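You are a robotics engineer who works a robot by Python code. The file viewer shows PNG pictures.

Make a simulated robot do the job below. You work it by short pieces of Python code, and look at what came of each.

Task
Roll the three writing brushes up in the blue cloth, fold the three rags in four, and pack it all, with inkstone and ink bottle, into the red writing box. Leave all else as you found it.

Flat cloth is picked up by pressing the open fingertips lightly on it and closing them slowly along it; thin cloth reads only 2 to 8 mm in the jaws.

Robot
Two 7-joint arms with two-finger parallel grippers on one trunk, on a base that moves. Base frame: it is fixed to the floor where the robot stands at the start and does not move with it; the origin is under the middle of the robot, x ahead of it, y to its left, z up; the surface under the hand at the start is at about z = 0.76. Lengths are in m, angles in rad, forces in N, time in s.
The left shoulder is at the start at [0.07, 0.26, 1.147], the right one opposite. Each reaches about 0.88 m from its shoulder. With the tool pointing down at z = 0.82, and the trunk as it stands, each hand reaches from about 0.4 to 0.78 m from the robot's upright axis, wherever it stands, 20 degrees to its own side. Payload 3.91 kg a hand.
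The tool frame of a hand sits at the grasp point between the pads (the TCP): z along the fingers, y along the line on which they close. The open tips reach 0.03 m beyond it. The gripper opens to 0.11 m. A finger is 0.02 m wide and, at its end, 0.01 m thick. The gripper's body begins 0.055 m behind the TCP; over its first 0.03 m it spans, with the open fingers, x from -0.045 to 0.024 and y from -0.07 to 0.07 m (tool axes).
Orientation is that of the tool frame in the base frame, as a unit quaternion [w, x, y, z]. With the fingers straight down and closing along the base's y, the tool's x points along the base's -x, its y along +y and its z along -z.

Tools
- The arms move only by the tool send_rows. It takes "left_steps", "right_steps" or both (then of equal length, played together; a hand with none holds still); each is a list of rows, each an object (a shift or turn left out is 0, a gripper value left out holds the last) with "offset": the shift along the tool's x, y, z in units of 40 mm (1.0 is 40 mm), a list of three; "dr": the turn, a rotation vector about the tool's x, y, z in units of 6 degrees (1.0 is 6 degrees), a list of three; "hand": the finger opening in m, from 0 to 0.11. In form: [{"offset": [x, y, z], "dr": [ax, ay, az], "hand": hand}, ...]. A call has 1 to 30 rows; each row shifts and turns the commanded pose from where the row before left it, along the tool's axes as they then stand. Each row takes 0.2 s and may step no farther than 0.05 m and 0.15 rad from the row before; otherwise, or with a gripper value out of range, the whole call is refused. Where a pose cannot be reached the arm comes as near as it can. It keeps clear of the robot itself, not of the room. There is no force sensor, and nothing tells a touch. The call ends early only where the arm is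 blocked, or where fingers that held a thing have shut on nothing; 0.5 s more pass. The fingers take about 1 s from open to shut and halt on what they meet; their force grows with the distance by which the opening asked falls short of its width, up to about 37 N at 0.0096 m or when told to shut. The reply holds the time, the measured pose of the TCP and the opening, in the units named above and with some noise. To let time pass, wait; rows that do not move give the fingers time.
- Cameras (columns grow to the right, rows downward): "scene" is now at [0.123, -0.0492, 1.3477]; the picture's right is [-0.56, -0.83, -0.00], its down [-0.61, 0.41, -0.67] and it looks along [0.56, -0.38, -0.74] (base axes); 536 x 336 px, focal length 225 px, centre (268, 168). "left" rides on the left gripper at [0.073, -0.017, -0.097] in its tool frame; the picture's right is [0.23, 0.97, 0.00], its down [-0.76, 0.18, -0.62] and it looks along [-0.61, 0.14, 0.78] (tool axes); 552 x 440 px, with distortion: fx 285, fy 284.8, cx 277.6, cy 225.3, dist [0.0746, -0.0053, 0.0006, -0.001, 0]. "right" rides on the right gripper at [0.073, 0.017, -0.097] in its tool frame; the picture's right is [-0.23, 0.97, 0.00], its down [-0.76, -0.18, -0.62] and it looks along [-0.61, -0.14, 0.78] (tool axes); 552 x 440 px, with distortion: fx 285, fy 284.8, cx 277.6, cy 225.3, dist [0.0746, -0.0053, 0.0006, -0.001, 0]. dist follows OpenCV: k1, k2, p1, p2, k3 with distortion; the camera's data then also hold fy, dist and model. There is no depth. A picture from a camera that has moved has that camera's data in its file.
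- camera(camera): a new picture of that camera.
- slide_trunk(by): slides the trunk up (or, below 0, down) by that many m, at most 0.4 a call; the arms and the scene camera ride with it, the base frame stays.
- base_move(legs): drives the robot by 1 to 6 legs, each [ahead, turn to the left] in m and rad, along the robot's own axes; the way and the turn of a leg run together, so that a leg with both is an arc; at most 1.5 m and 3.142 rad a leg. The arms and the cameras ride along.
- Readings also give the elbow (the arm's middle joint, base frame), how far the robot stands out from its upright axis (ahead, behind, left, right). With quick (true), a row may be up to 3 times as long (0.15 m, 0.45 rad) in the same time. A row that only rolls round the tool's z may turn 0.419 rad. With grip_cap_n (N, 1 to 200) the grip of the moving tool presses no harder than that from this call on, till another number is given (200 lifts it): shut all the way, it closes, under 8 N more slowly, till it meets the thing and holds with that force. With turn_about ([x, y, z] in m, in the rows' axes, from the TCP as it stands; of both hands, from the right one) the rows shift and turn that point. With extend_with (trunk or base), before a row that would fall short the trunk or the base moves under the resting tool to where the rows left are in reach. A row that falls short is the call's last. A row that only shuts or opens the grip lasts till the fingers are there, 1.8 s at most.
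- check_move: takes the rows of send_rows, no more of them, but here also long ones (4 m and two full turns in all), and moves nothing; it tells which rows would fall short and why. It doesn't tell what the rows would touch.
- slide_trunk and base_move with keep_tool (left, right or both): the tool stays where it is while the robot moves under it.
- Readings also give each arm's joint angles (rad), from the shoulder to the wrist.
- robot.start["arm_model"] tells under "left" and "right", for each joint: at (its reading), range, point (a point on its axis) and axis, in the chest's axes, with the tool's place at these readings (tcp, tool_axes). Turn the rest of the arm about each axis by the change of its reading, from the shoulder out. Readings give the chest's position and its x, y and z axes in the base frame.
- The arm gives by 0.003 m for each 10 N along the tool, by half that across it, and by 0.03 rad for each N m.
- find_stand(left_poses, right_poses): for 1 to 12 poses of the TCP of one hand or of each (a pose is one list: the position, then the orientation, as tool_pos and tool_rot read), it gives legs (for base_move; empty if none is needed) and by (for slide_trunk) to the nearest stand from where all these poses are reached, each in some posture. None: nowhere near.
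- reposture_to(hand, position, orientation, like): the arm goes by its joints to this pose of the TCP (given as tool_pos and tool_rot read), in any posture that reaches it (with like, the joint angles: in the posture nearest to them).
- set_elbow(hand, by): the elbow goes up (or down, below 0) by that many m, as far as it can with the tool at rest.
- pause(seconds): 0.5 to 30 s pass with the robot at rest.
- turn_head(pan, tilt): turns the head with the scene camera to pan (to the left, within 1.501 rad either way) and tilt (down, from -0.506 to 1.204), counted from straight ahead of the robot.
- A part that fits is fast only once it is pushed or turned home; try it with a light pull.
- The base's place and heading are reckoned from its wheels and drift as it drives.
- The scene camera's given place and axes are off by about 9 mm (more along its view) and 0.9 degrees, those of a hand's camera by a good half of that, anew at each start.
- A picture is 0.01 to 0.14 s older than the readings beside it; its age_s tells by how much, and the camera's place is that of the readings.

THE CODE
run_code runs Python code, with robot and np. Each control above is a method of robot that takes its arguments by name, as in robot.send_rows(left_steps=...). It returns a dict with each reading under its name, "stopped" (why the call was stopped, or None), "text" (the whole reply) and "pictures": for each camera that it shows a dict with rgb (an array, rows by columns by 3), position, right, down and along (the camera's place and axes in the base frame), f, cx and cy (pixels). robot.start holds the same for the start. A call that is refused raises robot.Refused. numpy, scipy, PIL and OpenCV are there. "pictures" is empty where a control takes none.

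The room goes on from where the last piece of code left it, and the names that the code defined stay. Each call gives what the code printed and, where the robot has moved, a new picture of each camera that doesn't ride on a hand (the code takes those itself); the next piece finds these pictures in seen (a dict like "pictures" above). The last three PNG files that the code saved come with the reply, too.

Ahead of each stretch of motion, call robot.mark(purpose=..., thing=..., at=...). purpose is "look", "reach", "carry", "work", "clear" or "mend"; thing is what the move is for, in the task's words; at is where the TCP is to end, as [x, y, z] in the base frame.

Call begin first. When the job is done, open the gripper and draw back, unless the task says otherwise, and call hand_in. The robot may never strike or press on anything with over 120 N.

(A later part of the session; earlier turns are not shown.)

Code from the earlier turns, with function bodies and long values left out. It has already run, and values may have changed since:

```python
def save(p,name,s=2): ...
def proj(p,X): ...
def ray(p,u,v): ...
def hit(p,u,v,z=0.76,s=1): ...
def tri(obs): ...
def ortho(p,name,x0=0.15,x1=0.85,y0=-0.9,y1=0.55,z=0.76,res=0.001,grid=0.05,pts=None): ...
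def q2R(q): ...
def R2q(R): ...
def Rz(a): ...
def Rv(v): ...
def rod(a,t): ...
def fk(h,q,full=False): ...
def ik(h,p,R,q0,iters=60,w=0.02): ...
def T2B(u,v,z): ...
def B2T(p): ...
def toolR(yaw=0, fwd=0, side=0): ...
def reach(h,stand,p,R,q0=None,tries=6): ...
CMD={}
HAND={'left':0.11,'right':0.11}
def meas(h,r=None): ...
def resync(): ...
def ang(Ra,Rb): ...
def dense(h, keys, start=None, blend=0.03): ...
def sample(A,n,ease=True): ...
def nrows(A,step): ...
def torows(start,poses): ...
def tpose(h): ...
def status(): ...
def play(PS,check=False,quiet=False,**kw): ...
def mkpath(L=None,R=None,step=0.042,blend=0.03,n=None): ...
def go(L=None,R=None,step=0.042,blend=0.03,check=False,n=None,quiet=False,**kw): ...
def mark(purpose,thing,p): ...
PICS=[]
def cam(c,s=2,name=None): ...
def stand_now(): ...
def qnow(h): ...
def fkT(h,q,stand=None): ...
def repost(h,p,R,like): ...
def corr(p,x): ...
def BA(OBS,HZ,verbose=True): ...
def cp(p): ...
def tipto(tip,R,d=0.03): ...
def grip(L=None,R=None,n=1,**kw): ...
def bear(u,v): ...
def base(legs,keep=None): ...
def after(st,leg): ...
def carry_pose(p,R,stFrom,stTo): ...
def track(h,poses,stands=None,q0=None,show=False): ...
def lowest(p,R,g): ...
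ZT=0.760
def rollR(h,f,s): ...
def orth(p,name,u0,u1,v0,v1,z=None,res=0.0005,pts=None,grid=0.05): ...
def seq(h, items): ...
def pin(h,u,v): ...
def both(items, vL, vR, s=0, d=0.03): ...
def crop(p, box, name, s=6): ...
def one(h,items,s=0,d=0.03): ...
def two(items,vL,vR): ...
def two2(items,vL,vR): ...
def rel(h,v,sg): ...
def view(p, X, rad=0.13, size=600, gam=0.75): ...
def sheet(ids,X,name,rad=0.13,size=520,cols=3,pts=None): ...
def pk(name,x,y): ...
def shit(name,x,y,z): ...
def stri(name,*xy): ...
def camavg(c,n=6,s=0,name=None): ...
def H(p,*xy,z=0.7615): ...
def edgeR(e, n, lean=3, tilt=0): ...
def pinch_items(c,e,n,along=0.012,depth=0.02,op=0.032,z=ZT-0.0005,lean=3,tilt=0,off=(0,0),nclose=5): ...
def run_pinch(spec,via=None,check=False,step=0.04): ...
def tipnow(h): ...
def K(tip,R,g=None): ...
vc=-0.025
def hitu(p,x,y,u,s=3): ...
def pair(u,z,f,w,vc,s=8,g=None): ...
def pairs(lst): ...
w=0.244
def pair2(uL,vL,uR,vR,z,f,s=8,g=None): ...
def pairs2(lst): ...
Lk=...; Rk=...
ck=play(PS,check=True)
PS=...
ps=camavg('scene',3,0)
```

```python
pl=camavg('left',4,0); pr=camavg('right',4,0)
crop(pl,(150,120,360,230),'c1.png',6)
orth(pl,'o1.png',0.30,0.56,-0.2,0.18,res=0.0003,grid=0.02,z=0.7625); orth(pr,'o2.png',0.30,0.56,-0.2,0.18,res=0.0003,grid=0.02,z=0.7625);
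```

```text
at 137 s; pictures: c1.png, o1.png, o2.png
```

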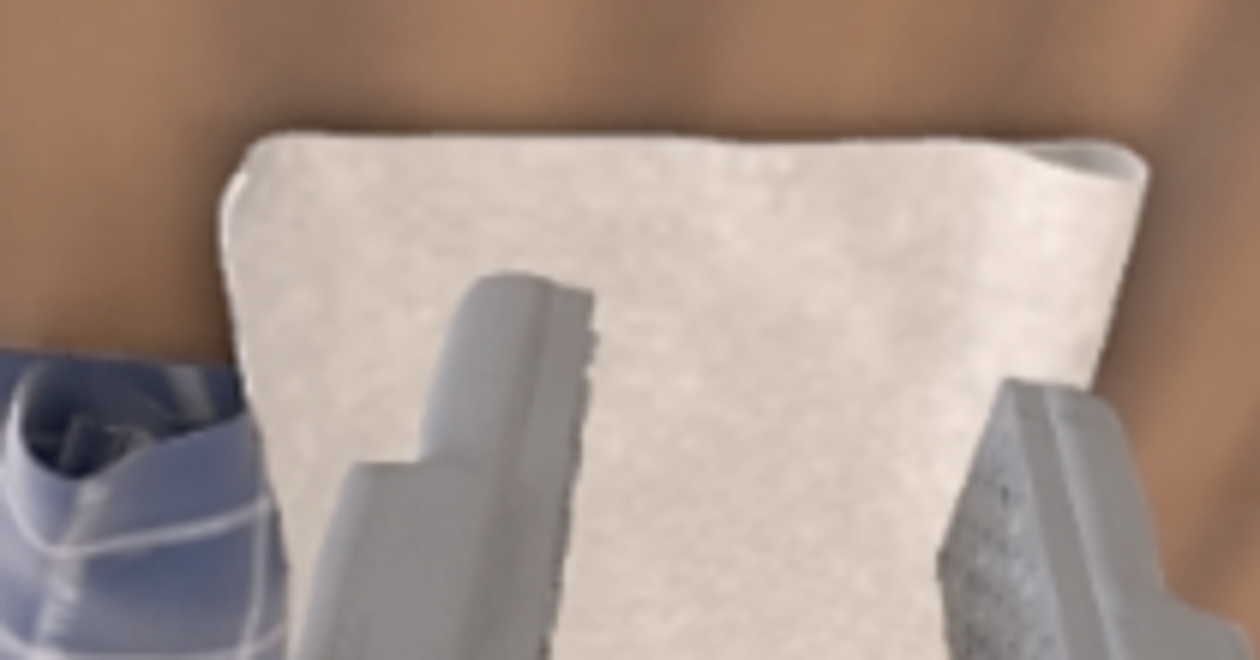

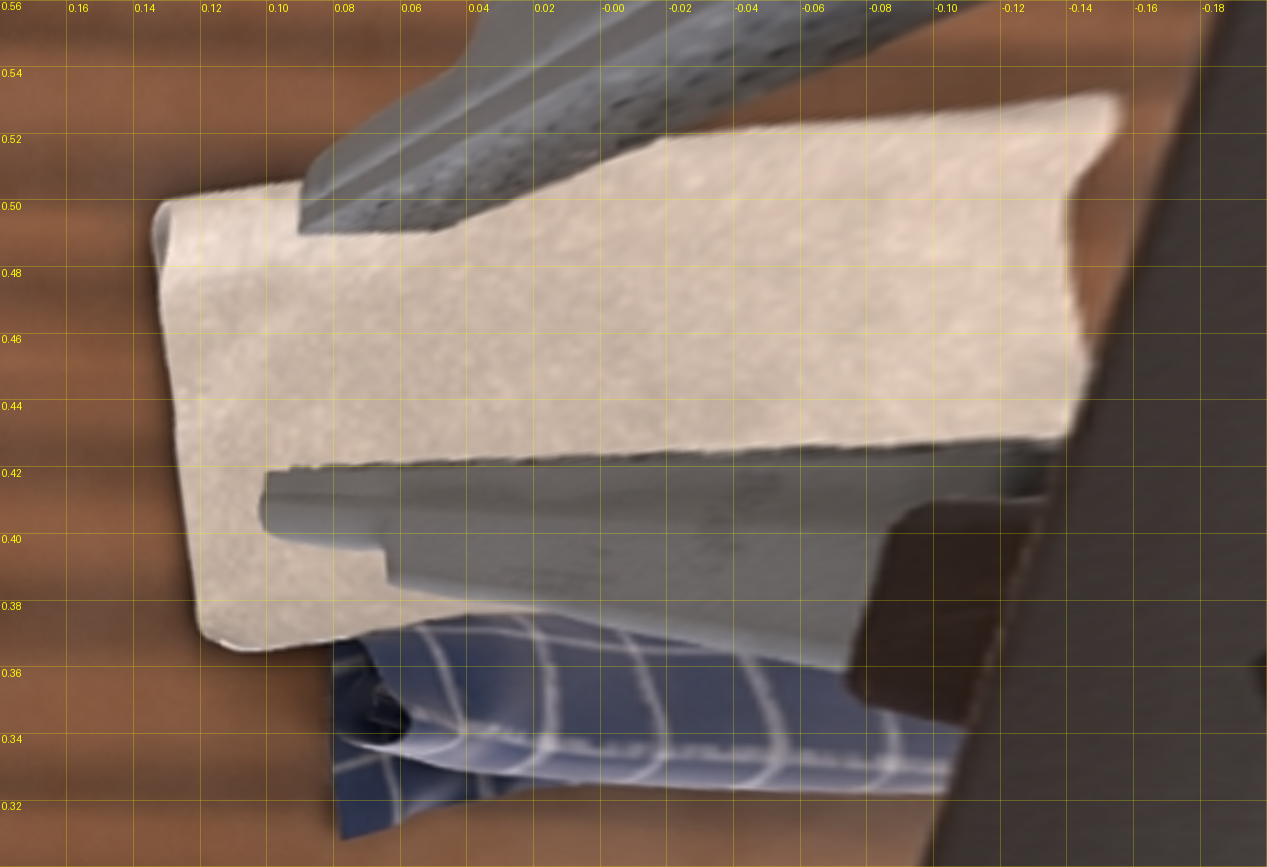

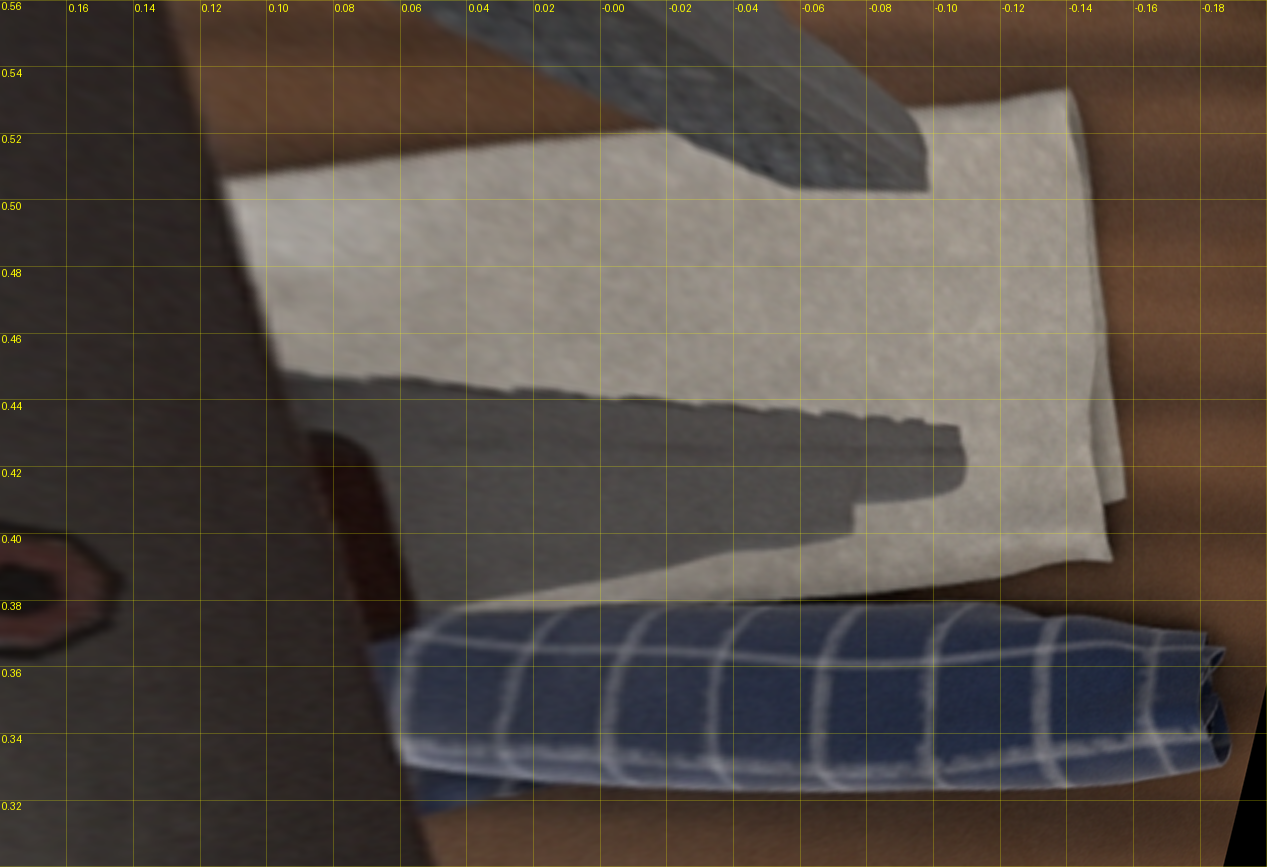

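```python
def vcheck(stand,PS,pre=None):
    s0=stand_now(); rows={}
    for h in PS:
        poses=[(*carry_pose(p,R,stand,s0),g) for p,R,g in PS[h]]
        rows[h+'_steps']=torows(CMD[h],poses)
    return robot.check_move(**rows)['text']
def unit(a): a=np.array(a,float); return a/np.linalg.norm(a)
def foldR(n,lean_e,tilt_n):
    # closing axis along n (fold direction), camera on the far side; lean_e>0: fingers point away from the robot; tilt_n>0: fingers point along +n
    n3=unit([n[0],n[1],0]); x=np.array([-n3[1],n3[0],0]); x=x*np.sign(x[0]); z=np.array([0,0,-1.]); R=np.array([x,np.cross(z,x),z]).T
    return Rv(np.cross(z,n3)*np.radians(tilt_n))@Rv(np.cross(z,x)*np.radians(lean_e))@R
def fold2_poses(p0,p1,lean,t0,t1,N=7,hgt=0.085):
    out=[]; n=unit(np.array(p1)-p0)
    for a in np.linspace(0,np.pi,N):
        s=(1-np.cos(a))/2; R=foldR(n,lean,t0+(t1-t0)*s); q=np.array(p0)+(np.array(p1)-p0)*s
        out.append((tipto([q[0],q[1],0.762+hgt*np.sin(a)+0.012*s],R),R,0.0))
    return out
far=([0.487,0.112],[0.516,-0.124]); near=([0.385,0.102],[0.412,-0.134])
for st in [stand_now(),(-0.046,-0.077,8,1.147),(-0.046,-0.077,14,1.147),(-0.046,-0.077,20,1.147),(-0.0,-0.07,12,1.147)]:
  for hf,hn in(('right','left'),('left','right')):
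    o=[]
    for h,pp,lean in((hf,far,-12),(hn,near,20)):
        ps_=fold2_poses(*pp,lean,3,-5); q0=reach(h,st,ps_[0][0],ps_[0][1],np.array([1.7,0.1,-2,1.7,-1.1,0,0]),1)[0]
        t=track(h,ps_,st,q0); o.append((h,round(max(x[1] for x in t),3),round(max(x[2] for x in t),2),round(min(x[3] for x in t),2),[int(x[4]) for x in t]))
    print(np.round(st,2),o)
```

```text
[-0.04 -0.08  0.69  1.14] [('right', np.float64(0.112), np.float64(0.16), np.float64(0.03), [2, 2, 2, 2, 2, 2, 5]), ('left', np.float64(0.0), np.float64(0.0), np.float64(0.03), [4, 4, 4, 5, 2, 2, 2])]
[-0.04 -0.08  0.69  1.14] [('left', np.float64(0.03), np.float64(0.03), np.float64(0.03), [5, 5, 5, 5, 2, 2, 2]), ('right', np.float64(0.026), np.float64(0.1), np.float64(0.03), [2, 2, 2, 2, 5, 5, 5])]
[-0.05 -0.08  8.    1.15] [('right', np.float64(0.044), np.float64(0.14), np.float64(0.03), [3, 3, 3, 3, 3, 3, 5]), ('left', np.float64(0.012), np.float64(0.04), np.float64(0.03), [5, 5, 5, 2, 2, 2, 2])]
[-0.05 -0.08  8.    1.15] [('left', np.float64(0.062), np.float64(0.1), np.float64(0.03), [5, 5, 5, 2, 2, 2, 2]), ('right', np.float64(0.006), np.float64(0.03), np.float64(0.03), [2, 2, 2, 5, 5, 4, 4])]
[-0.05 -0.08 14.    1.15] [('right', np.float64(0.014), np.float64(0.04), np.float64(0.03), [3, 2, 2, 5, 5, 5, 5]), ('left', np.float64(0.027), np.float64(0.1), np.float64(0.03), [5, 5, 5, 2, 2, 2, 2])]
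[-0.05 -0.08 14.    1.15] [('left', np.float64(0.072), np.float64(0.2), np.float64(0.03), [5, 5, 2, 2, 2, 2, 2]), ('right', np.float64(0.0), np.float64(0.0), np.float64(0.04), [2, 2, 2, 5, 4, 4, 4])]
[-0.05 -0.08 20.    1.15] [('right', np.float64(0.0), np.float64(0.0), np.float64(0.13), [2, 2, 5, 5, 5, 5, 5]), ('left', np.float64(0.044), np.float64(0.16), np.float64(0.03), [5, 5, 5, 2, 2, 2, 2])]
[-0.05 -0.08 20.    1.15] [('left', np.float64(0.098), np.float64(0.27), np.float64(0.03), [2, 2, 2, 2, 2, 2, 2]), ('right', np.float64(0.0), np.float64(0.0), np.float64(0.06), [2, 2, 5, 5, 4, 4, 4])]
[-0.   -0.07 12.    1.15] [('right', np.float64(0.007), np.float64(0.02), np.float64(0.03), [2, 2, 5, 5, 5, 5, 5]), ('left', np.float64(0.03), np.float64(0.11), np.float64(0.03), [5, 4, 5, 2, 2, 2, 2])]
[-0.   -0.07 12.    1.15] [('left', np.float64(0.048), np.float64(0.14), np.float64(0.03), [5, 5, 5, 2, 2, 2, 2]), ('right', np.float64(0.006), np.float64(0.02), np.float64(0.03), [2, 2, 2, 2, 4, 4, 4])]
at 137 s; pictures: none, as the robot has not moved
```

```python
status()
PF=fold2_poses(*far,-10,3,-8); PN=fold2_poses(*near,20,3,-3)
for ur,vr in((-0.046,-0.077),(-0.01,-0.07),(0.025,-0.064)):
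    for k in (0,2,3,4,6):
        ok=[]
        for hd in range(-12,34,4):
            st=(ur,vr,hd,1.147); g=True
            for h,ps_ in(('right',PF),('left',PN)):
                q,e1,e2=reach(h,st,ps_[k][0],ps_[k][1],np.array([1.7,0.0,-2,1.7,-1.1,0,0]),1)
                g&=(e1<0.001 and e2<0.005)
            if g: ok.append(hd)
        print(ur,k,ok)
```

```text
left [0.405  0.1632 0.9032] err [ 1.2  0.6 -1. ] ang 0.007 gap 0.032 q [1.967, 0.667, -2.082, 2.281, -1.079, -0.129, 1.524] elb [0.32 0.4  1.25]
right [ 0.4153 -0.1641  0.9032] err [ 1.5 -1.5 -1. ] ang 0.007 gap 0.0317 q [1.937, 0.244, -2.005, 2.136, -1.07, -0.098, 1.843] elb [ 0.38 -0.4   1.27]
t 137.0 stopped None
-0.046 0 [20, 24, 28, 32]
-0.046 2 [8, 12, 16, 20, 24, 28, 32]
-0.046 3 [0, 4, 8, 12, 16, 20, 24, 28]
-0.046 4 [-4, 0, 4, 8, 12, 16]
-0.046 6 [-8, -4, 0, 4]
-0.01 0 [16, 20, 24, 28, 32]
-0.01 2 [4, 8, 12, 16, 20, 24, 28, 32]
-0.01 3 [0, 4, 8, 12, 16, 20, 24]
-0.01 4 [-8, -4, 0, 4, 8, 12]
-0.01 6 [-12, -8, -4, 0]
0.025 0 [12, 16, 20, 24, 28, 32]
0.025 2 [4, 8, 12, 16, 20, 24, 28, 32]
0.025 3 [-4, 0, 4, 8, 12, 16, 20]
0.025 4 [-12, -8, -4, 0, 4, 8]
0.025 6 [-12, -8, -4]
at 137 s; pictures: none, as the robot has not moved
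```

```python
def end_pinch(pt,n,lean_e,depth=0.024,op=0.038,z=ZT+0.0003,nclose=5):
    # pt: point on the end edge where the finger centre goes; n: inward
    n3=unit([n[0],n[1],0]); R=foldR(n,lean_e,3); z=z+0.009*abs(np.sin(np.radians(lean_e)))
    t0=np.array([pt[0],pt[1],z])+n3*(depth-op/2); t1=t0+n3*(op/2-0.002)
    pre=(tipto(t0+[0,0,0.04],R),R,op)
    it=[(tipto(t0+[0,0,0.014],R),R,op,1),(tipto(t0+[0,0,0.004],R),R,op,1),(tipto(t0,R),R,op,1),(tipto(t1,R),R,0.003,nclose),(None,None,0.0,1)]
    return pre,it
nW=(0.108,-0.994)
for ln,lf in((20,-10),(25,-12),(28,-15)):
    sp={'left':end_pinch((0.398,0.1235),nW,ln),'right':end_pinch((0.484,0.1325),nW,lf)}
    stv=(-0.046,-0.077,23,1.147)
    PS={h:[(sp[h][0][0]+[0,0,0.05],sp[h][0][1],0.038),(sp[h][0][0],sp[h][0][1],0.038),(sp[h][1][2][0],sp[h][1][2][1],0.038),(sp[h][1][3][0],sp[h][1][3][1],0.003)] for h in sp}
    print(ln,lf,vcheck(stv,PS))
```

```text
20 -10 every row is in reach
25 -12 every row is in reach
28 -15 every row is in reach
at 137 s; pictures: scene
```

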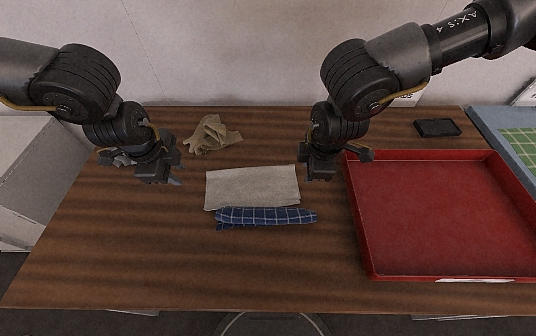

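```python
sp={'left':end_pinch((0.398,0.1235),nW,22),'right':end_pinch((0.484,0.1325),nW,-12)}
mark("reach","white rag",sp['right'][0][0])
rr=base([[0,0.385]])
Lk=[([0.36,0.22,0.88],foldR(nW,18,0)@Rz(-0.35),0.038),sp['left'][0]]
Rk=[([0.49,0.07,0.89],foldR(nW,-6,2)@Rz(0.3),0.038),sp['right'][0]]
PS=mkpath(Lk,Rk); ck=play(PS,check=True)
if 'every row' in ck['text']:
    play(PS); pr=cam('right'); pl=cam('left'); ps=cam('scene',3)
```

```text
left [0.2844 0.3127 0.9025] err [0. 0. 0.] ang 0.0 gap 0.032 q [1.965, 0.663, -2.082, 2.279, -1.08, -0.133, 1.525] elb [0.11 0.5  1.25]
right [0.4138 0.0127 0.9031] err [0. 0. 0.] ang 0.0 gap 0.0317 q [1.936, 0.244, -2.005, 2.14, -1.072, -0.101, 1.847] elb [ 0.47 -0.21  1.27]
t 139.0 stopped None
stand [-0.044 -0.076 22.392  1.145] [-0.0558, -0.07, 0.209] [0.5, 0.28, 0.55, 0.4]
15 rows: every row is in reach
left [0.3878 0.1179 0.8313] err [ 0.6 -0.8 -0.1] ang 0.001 gap 0.038 q [1.765, 0.033, -2.075, 1.981, -1.004, -0.398, 0.045] elb [0.27 0.32 1.2 ]
right [0.4904 0.1292 0.8312] err [-0.2 -0.6 -0.3] ang 0.004 gap 0.0376 q [1.707, -0.206, -2.264, 0.946, -1.1, 0.717, -0.077] elb [ 0.42 -0.06  1.17]
t 142.4 stopped None
at 142 s; pictures: scene, right.png, left.png, scene.png
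```

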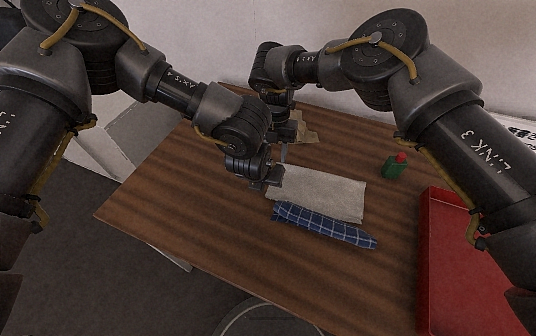

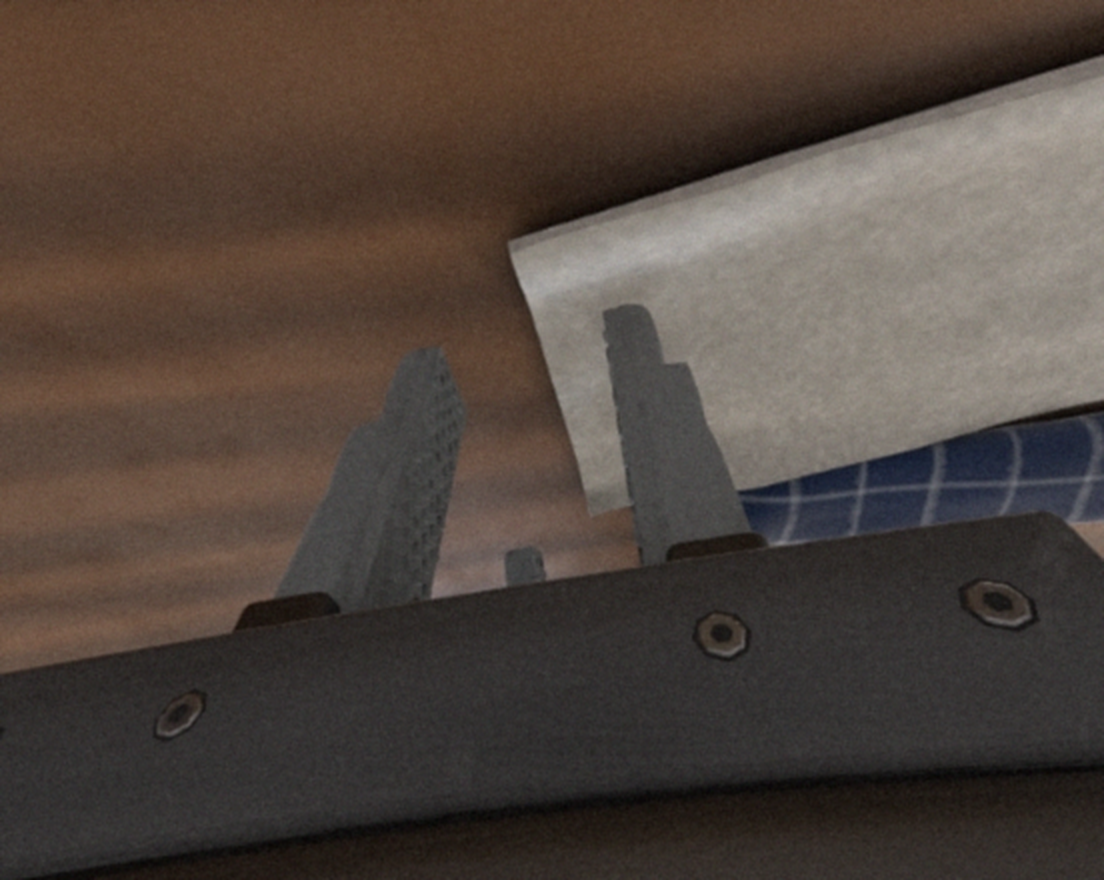

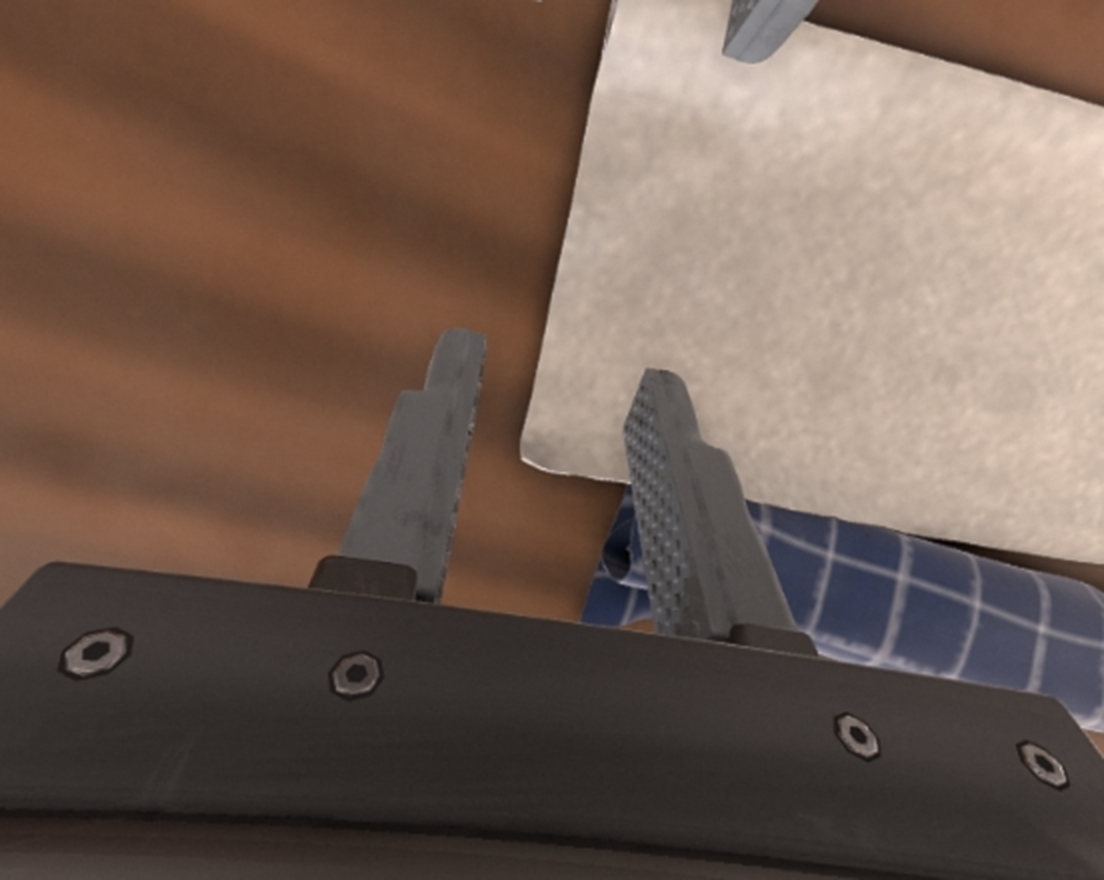

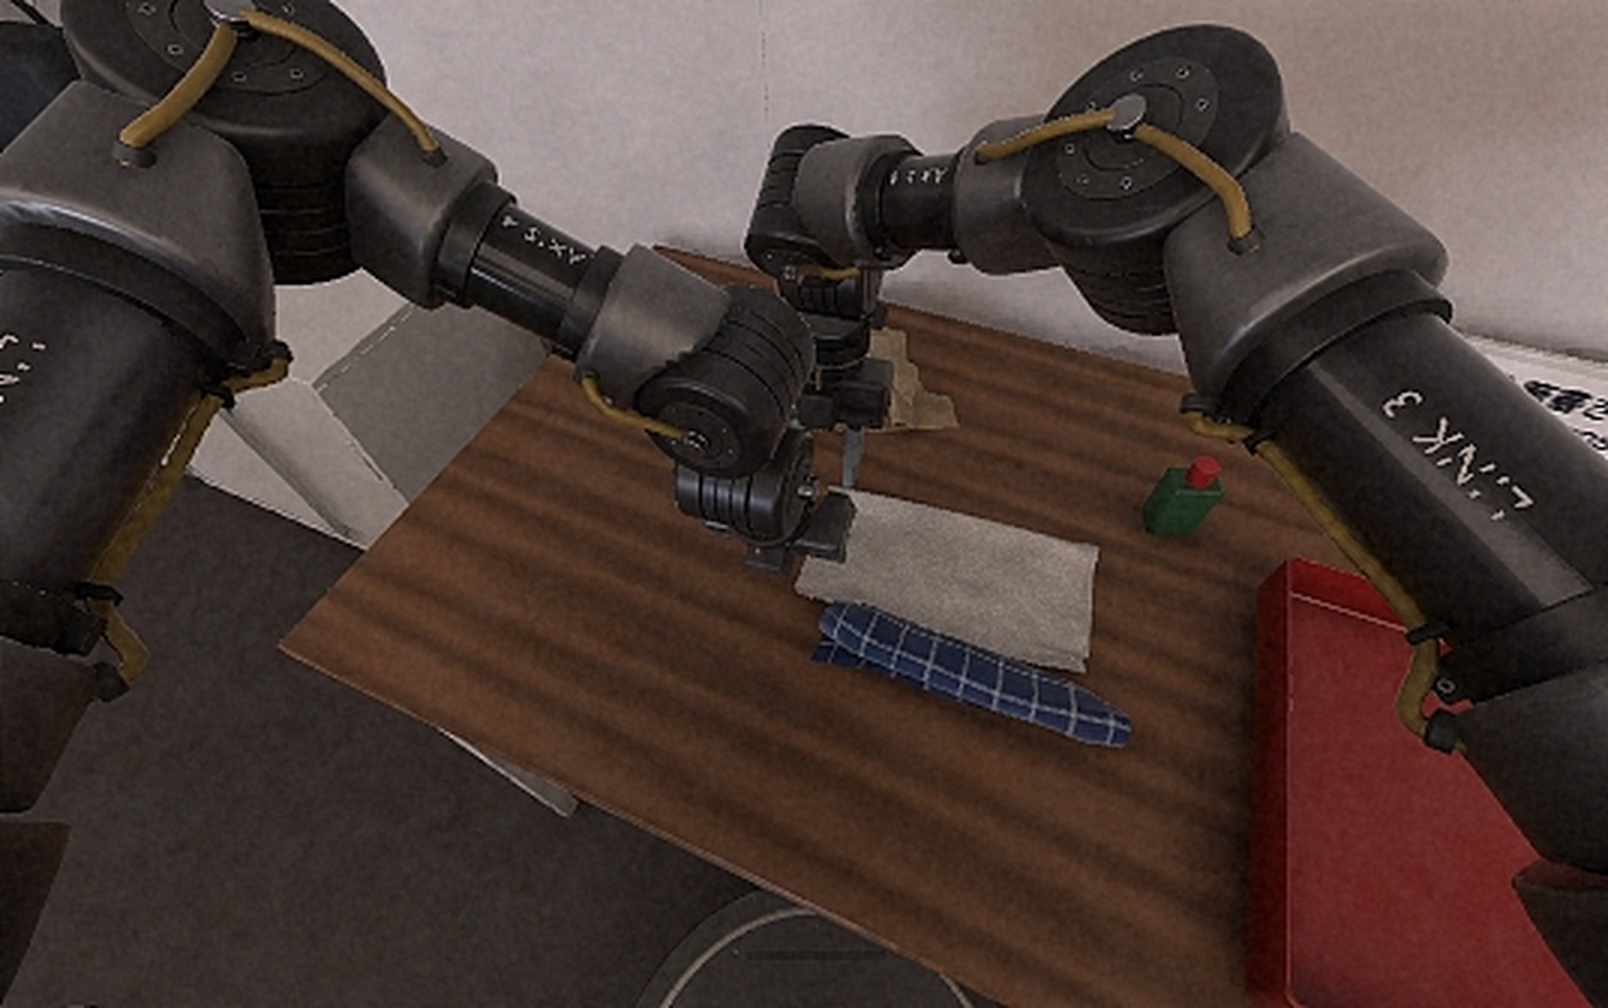

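```python
eL=H(pl,(521,455),(556,280),(606,30),z=0.763); eR=H(pr,(508,243),(548,372),(589,516),z=0.764); print(eL,eR)
vn=np.interp(0.398,[eL[0][0],eL[2][0]],[eL[0][1],eL[2][1]]); vf=np.interp(0.484,[eR[2][0],eR[0][0]],[eR[2][1],eR[0][1]]); print(vn,vf)
sp={'left':end_pinch((0.398,vn),nW,22,depth=0.026),'right':end_pinch((0.483,vf),nW,-12,depth=0.025)}
PS={h:seq(h,sp[h][1]) for h in sp}
ck=play(PS,check=True)
if 'every row' in ck['text']:
    mark("reach","white rag",sp['right'][1][-2][0]); play(PS); pr=cam('right'); pl=cam('left')
```

```text
[[0.3693, 0.1143], [0.4257, 0.1207], [0.489, 0.1277]] [[0.496, 0.1272], [0.4486, 0.1222], [0.3588, 0.1142]]
0.11751286549707603 0.12606297376093295
9 rows: every row is in reach
left [0.389  0.0931 0.7929] err [-0.3 -0.8  1.5] ang 0.007 gap 0.0046 q [1.677, -0.045, -2.114, 1.899, -0.981, -0.459, 0.044] elb [0.29 0.29 1.17]
right [0.4906 0.105  0.793 ] err [-1.  -0.4  1.5] ang 0.003 gap 0.0079 q [1.646, -0.14, -2.248, 1.018, -1.065, 0.613, -0.063] elb [ 0.43 -0.08  1.15]
t 149.5 stopped None
at 150 s; pictures: scene, right.png, left.png
```

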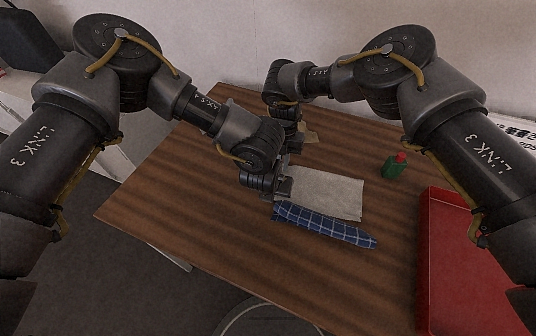

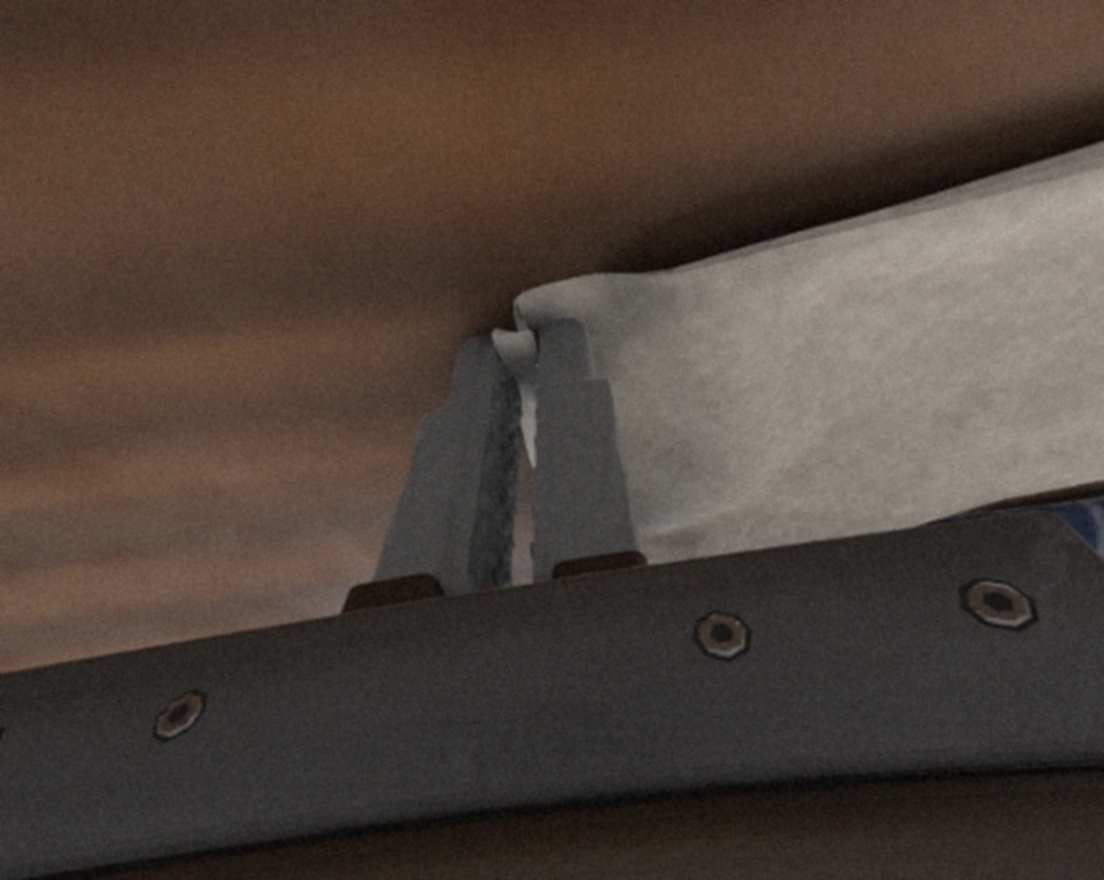

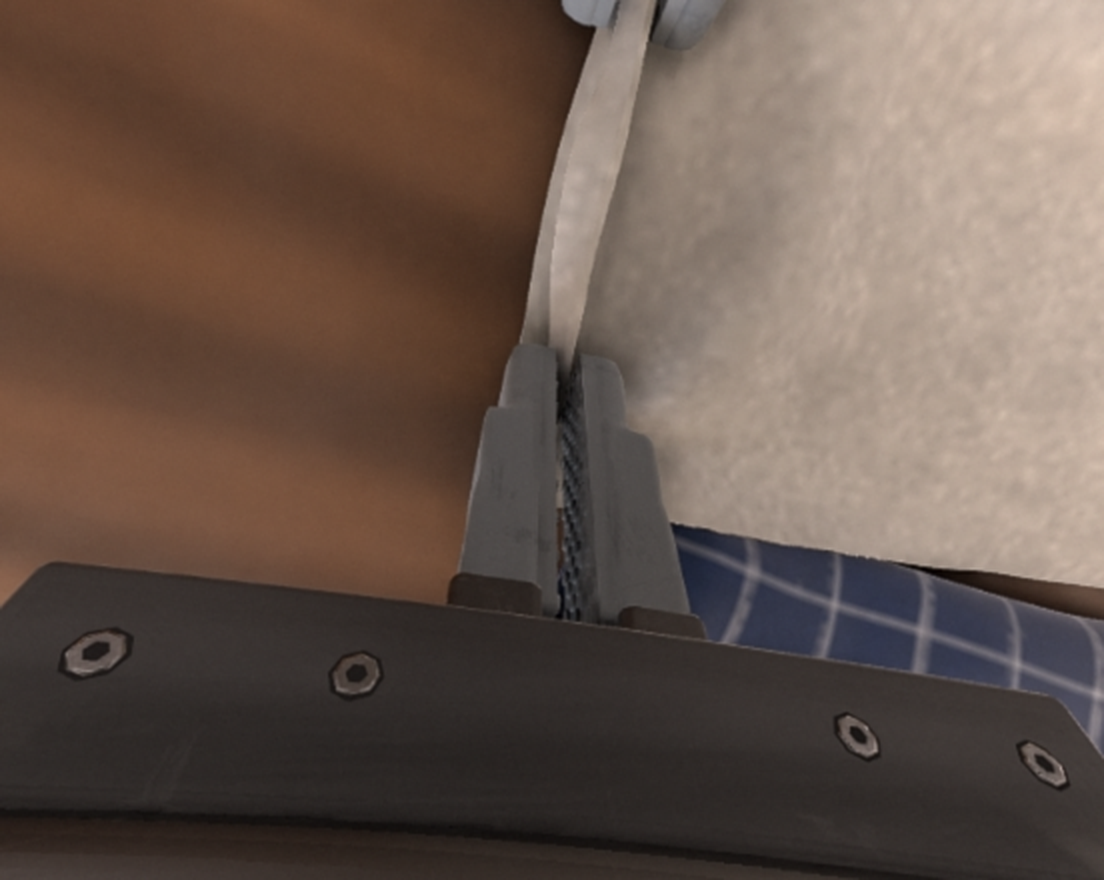

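```python
F0={h:tipnow(h).copy() for h in('left','right')}; LEAN={'left':22,'right':-12}
def arc(h,a0,a1,N,n,travel,hgt=0.088,t0=3,t1=-10,zend=0.013,p1=None):
    out=[]; n3=unit([n[0],n[1],0]); d=n3*travel if p1 is None else np.r_[np.array(p1[:2])-F0[h][:2],0]
    for a in np.radians(np.linspace(a0,a1,N+1)[1:]):
        s=(1-np.cos(a))/2; R=foldR(n,LEAN[h],t0+(t1-t0)*s)
        out.append((tipto(F0[h]+d*s+[0,0,hgt*np.sin(a)+zend*s],R),R,0.0))
    return out
PS={h:arc(h,0,96,9,nW,0.231) for h in F0}
ck=play(PS,check=True)
if 'every row' in ck['text']:
    mark("work","white rag",[0.51,-0.125,0.805]); play(PS); pr=cam('right'); pl=cam('left'); ps=cam('scene',3)
```

```text
9 rows: every row is in reach
left [ 0.4043 -0.0372  0.8856] err [ 0.9 -0.8 -0.5] ang 0.006 gap 0.0023 q [1.812, -0.408, -1.847, 1.641, -1.326, -0.164, 0.185] elb [0.29 0.15 1.22]
right [ 0.5056 -0.0257  0.8853] err [-0.1 -0.6 -0.8] ang 0.005 gap 0.0076 q [1.848, 0.365, -2.079, 1.618, -1.08, 0.454, -0.035] elb [ 0.49 -0.26  1.23]
t 151.8 stopped None
at 152 s; pictures: scene, right.png, left.png, scene.png
```

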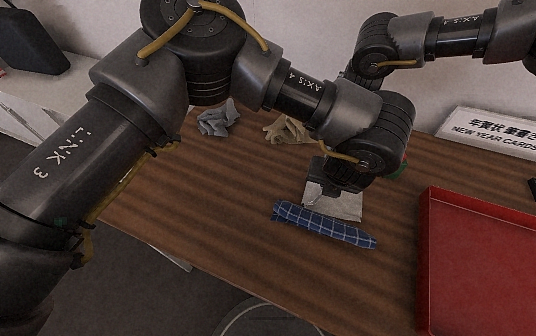

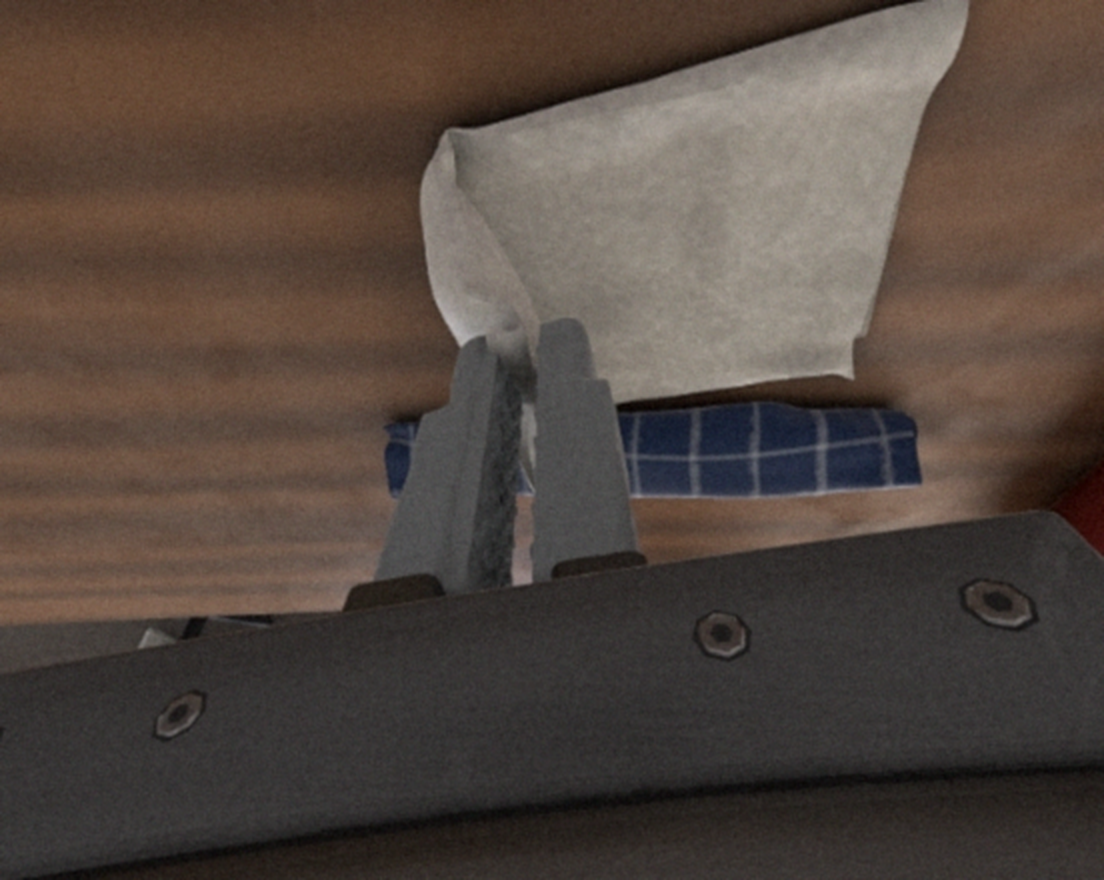

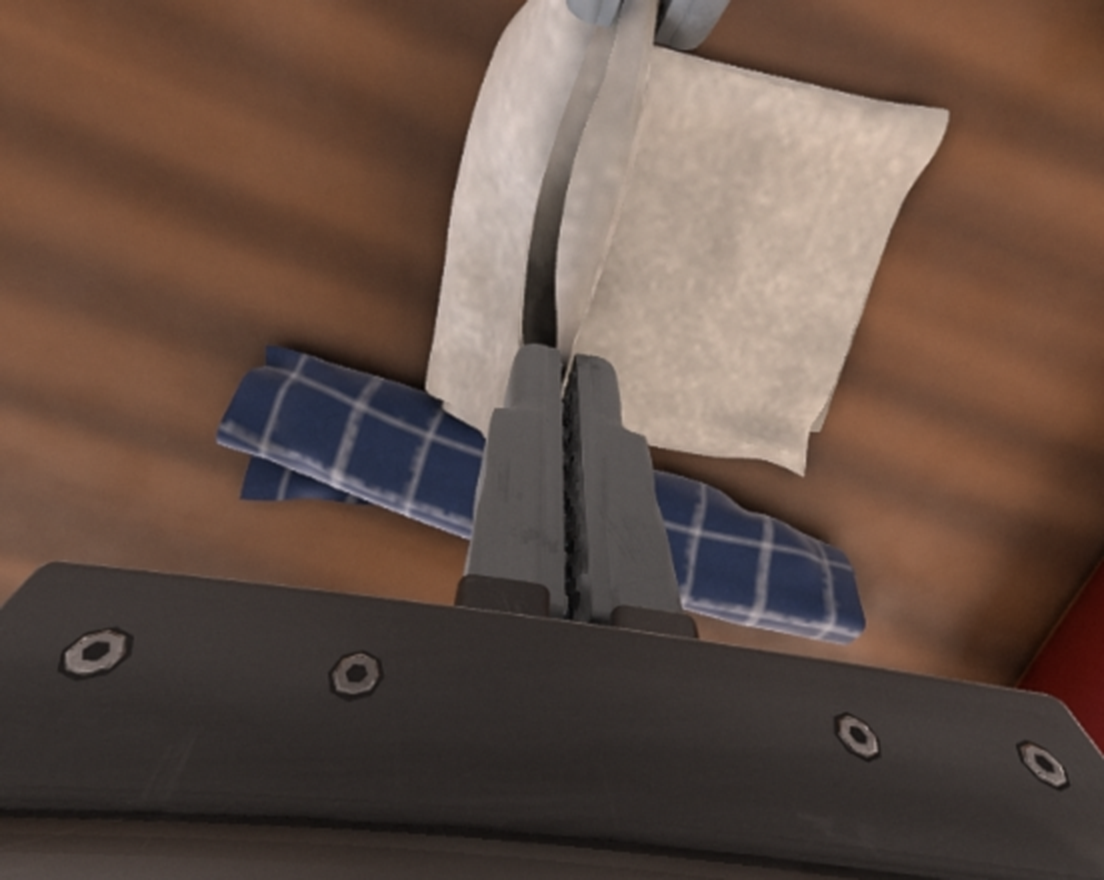

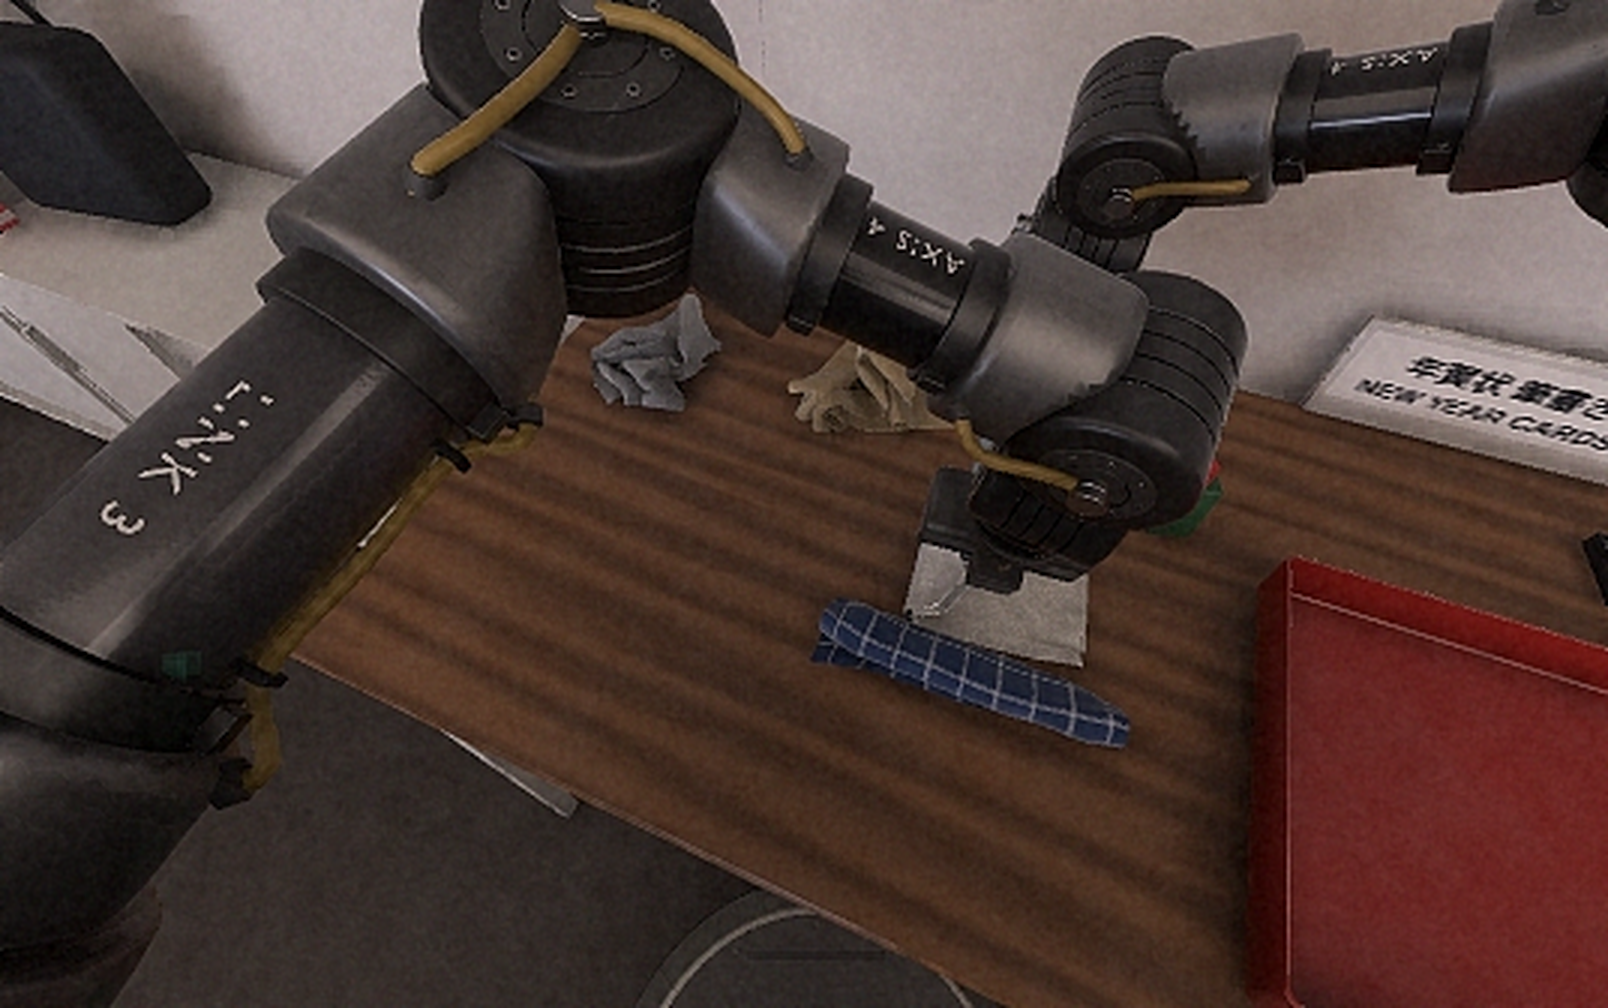

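```python
ps=camavg('scene',8,0); pl=camavg('left',4,0); pr=camavg('right',4,0)
crop(ps,(285,165,375,235),'c1.png',12); crop(pl,(190,0,350,250),'c2.png',4); crop(pr,(190,50,330,260),'c3.png',5)
print(H(pl,(948,112),(805,476),(821,431),(427,390),z=0.764),H(pr,(853,379),(866,335),(968,3),(445,130),z=0.764))
```

```text
[[0.5356, -0.1414], [0.3965, -0.1553], [0.4169, -0.1529], [0.3822, 0.0102]] [[0.3929, -0.1549], [0.4188, -0.1526], [0.5305, -0.1424], [0.5166, 0.0034]]
at 152 s; pictures: c1.png, c2.png, c3.png
```

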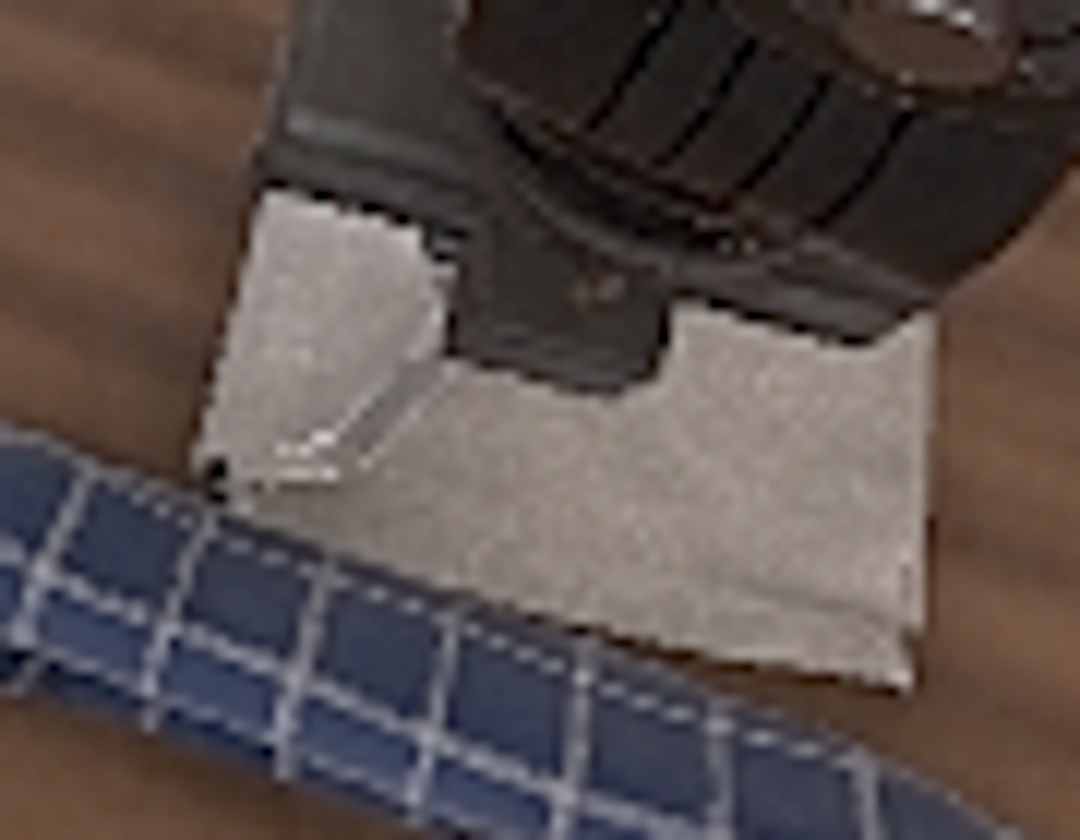

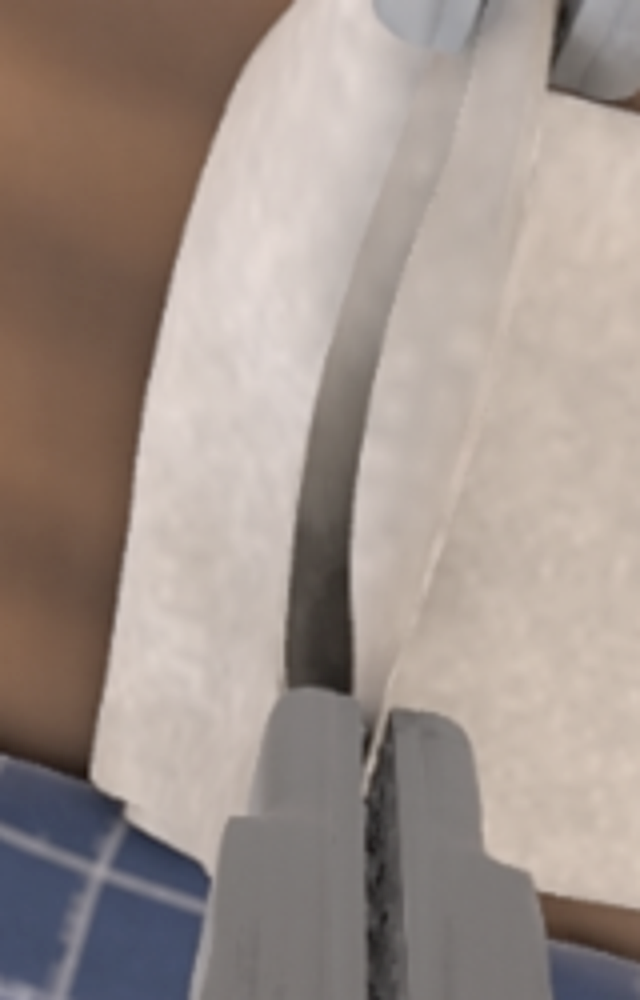

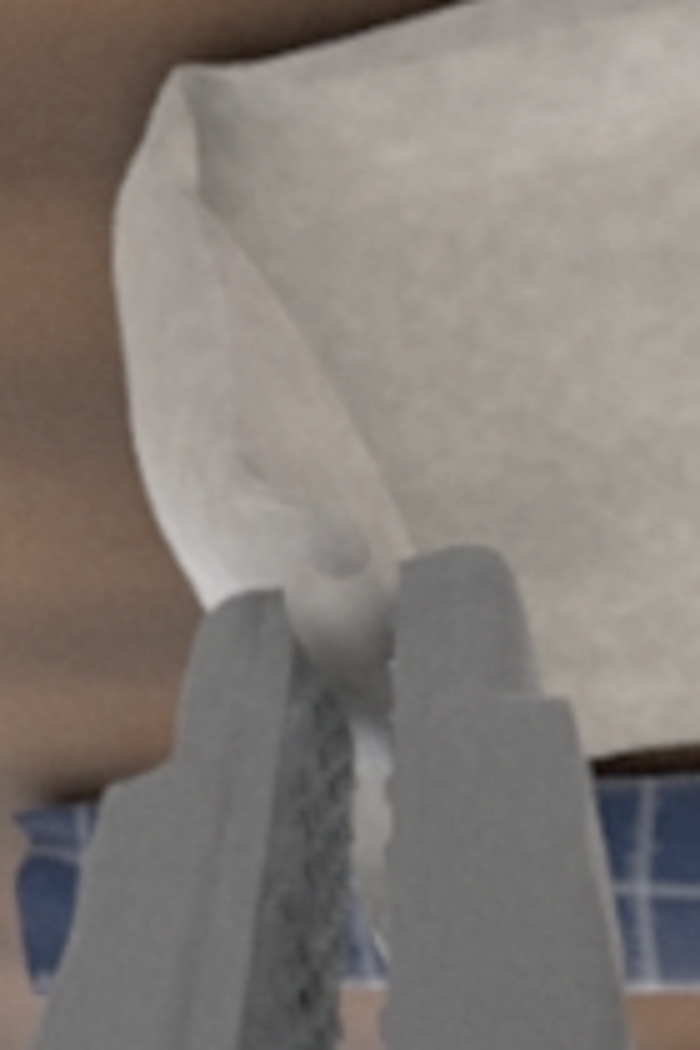

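```python
mark("work","white rag",[0.51,-0.125,0.805])
hs=dict(HAND); rr=base([[0,-0.365]],'both'); HAND.update(hs)
pl=cam('left'); pr=cam('right')
```

```text
left [ 0.4031 -0.0342  0.8853] err [0. 0. 0.] ang 0.0 gap 0.0023 q [1.81, -0.089, -1.887, 2.023, -1.447, -0.208, 0.602] elb [0.39 0.13 1.22]
right [ 0.5054 -0.0217  0.8858] err [0. 0. 0.] ang 0.0 gap 0.0076 q [1.808, -0.246, -2.178, 1.018, -1.103, 0.759, -0.339] elb [ 0.38 -0.21  1.21]
t 156.2 stopped None
stand [-0.044 -0.077  1.88   1.145] [-0.0533, -0.0705, -0.149] [0.68, 0.28, 0.32, 0.33]
at 157 s; pictures: scene, left.png, right.png
```

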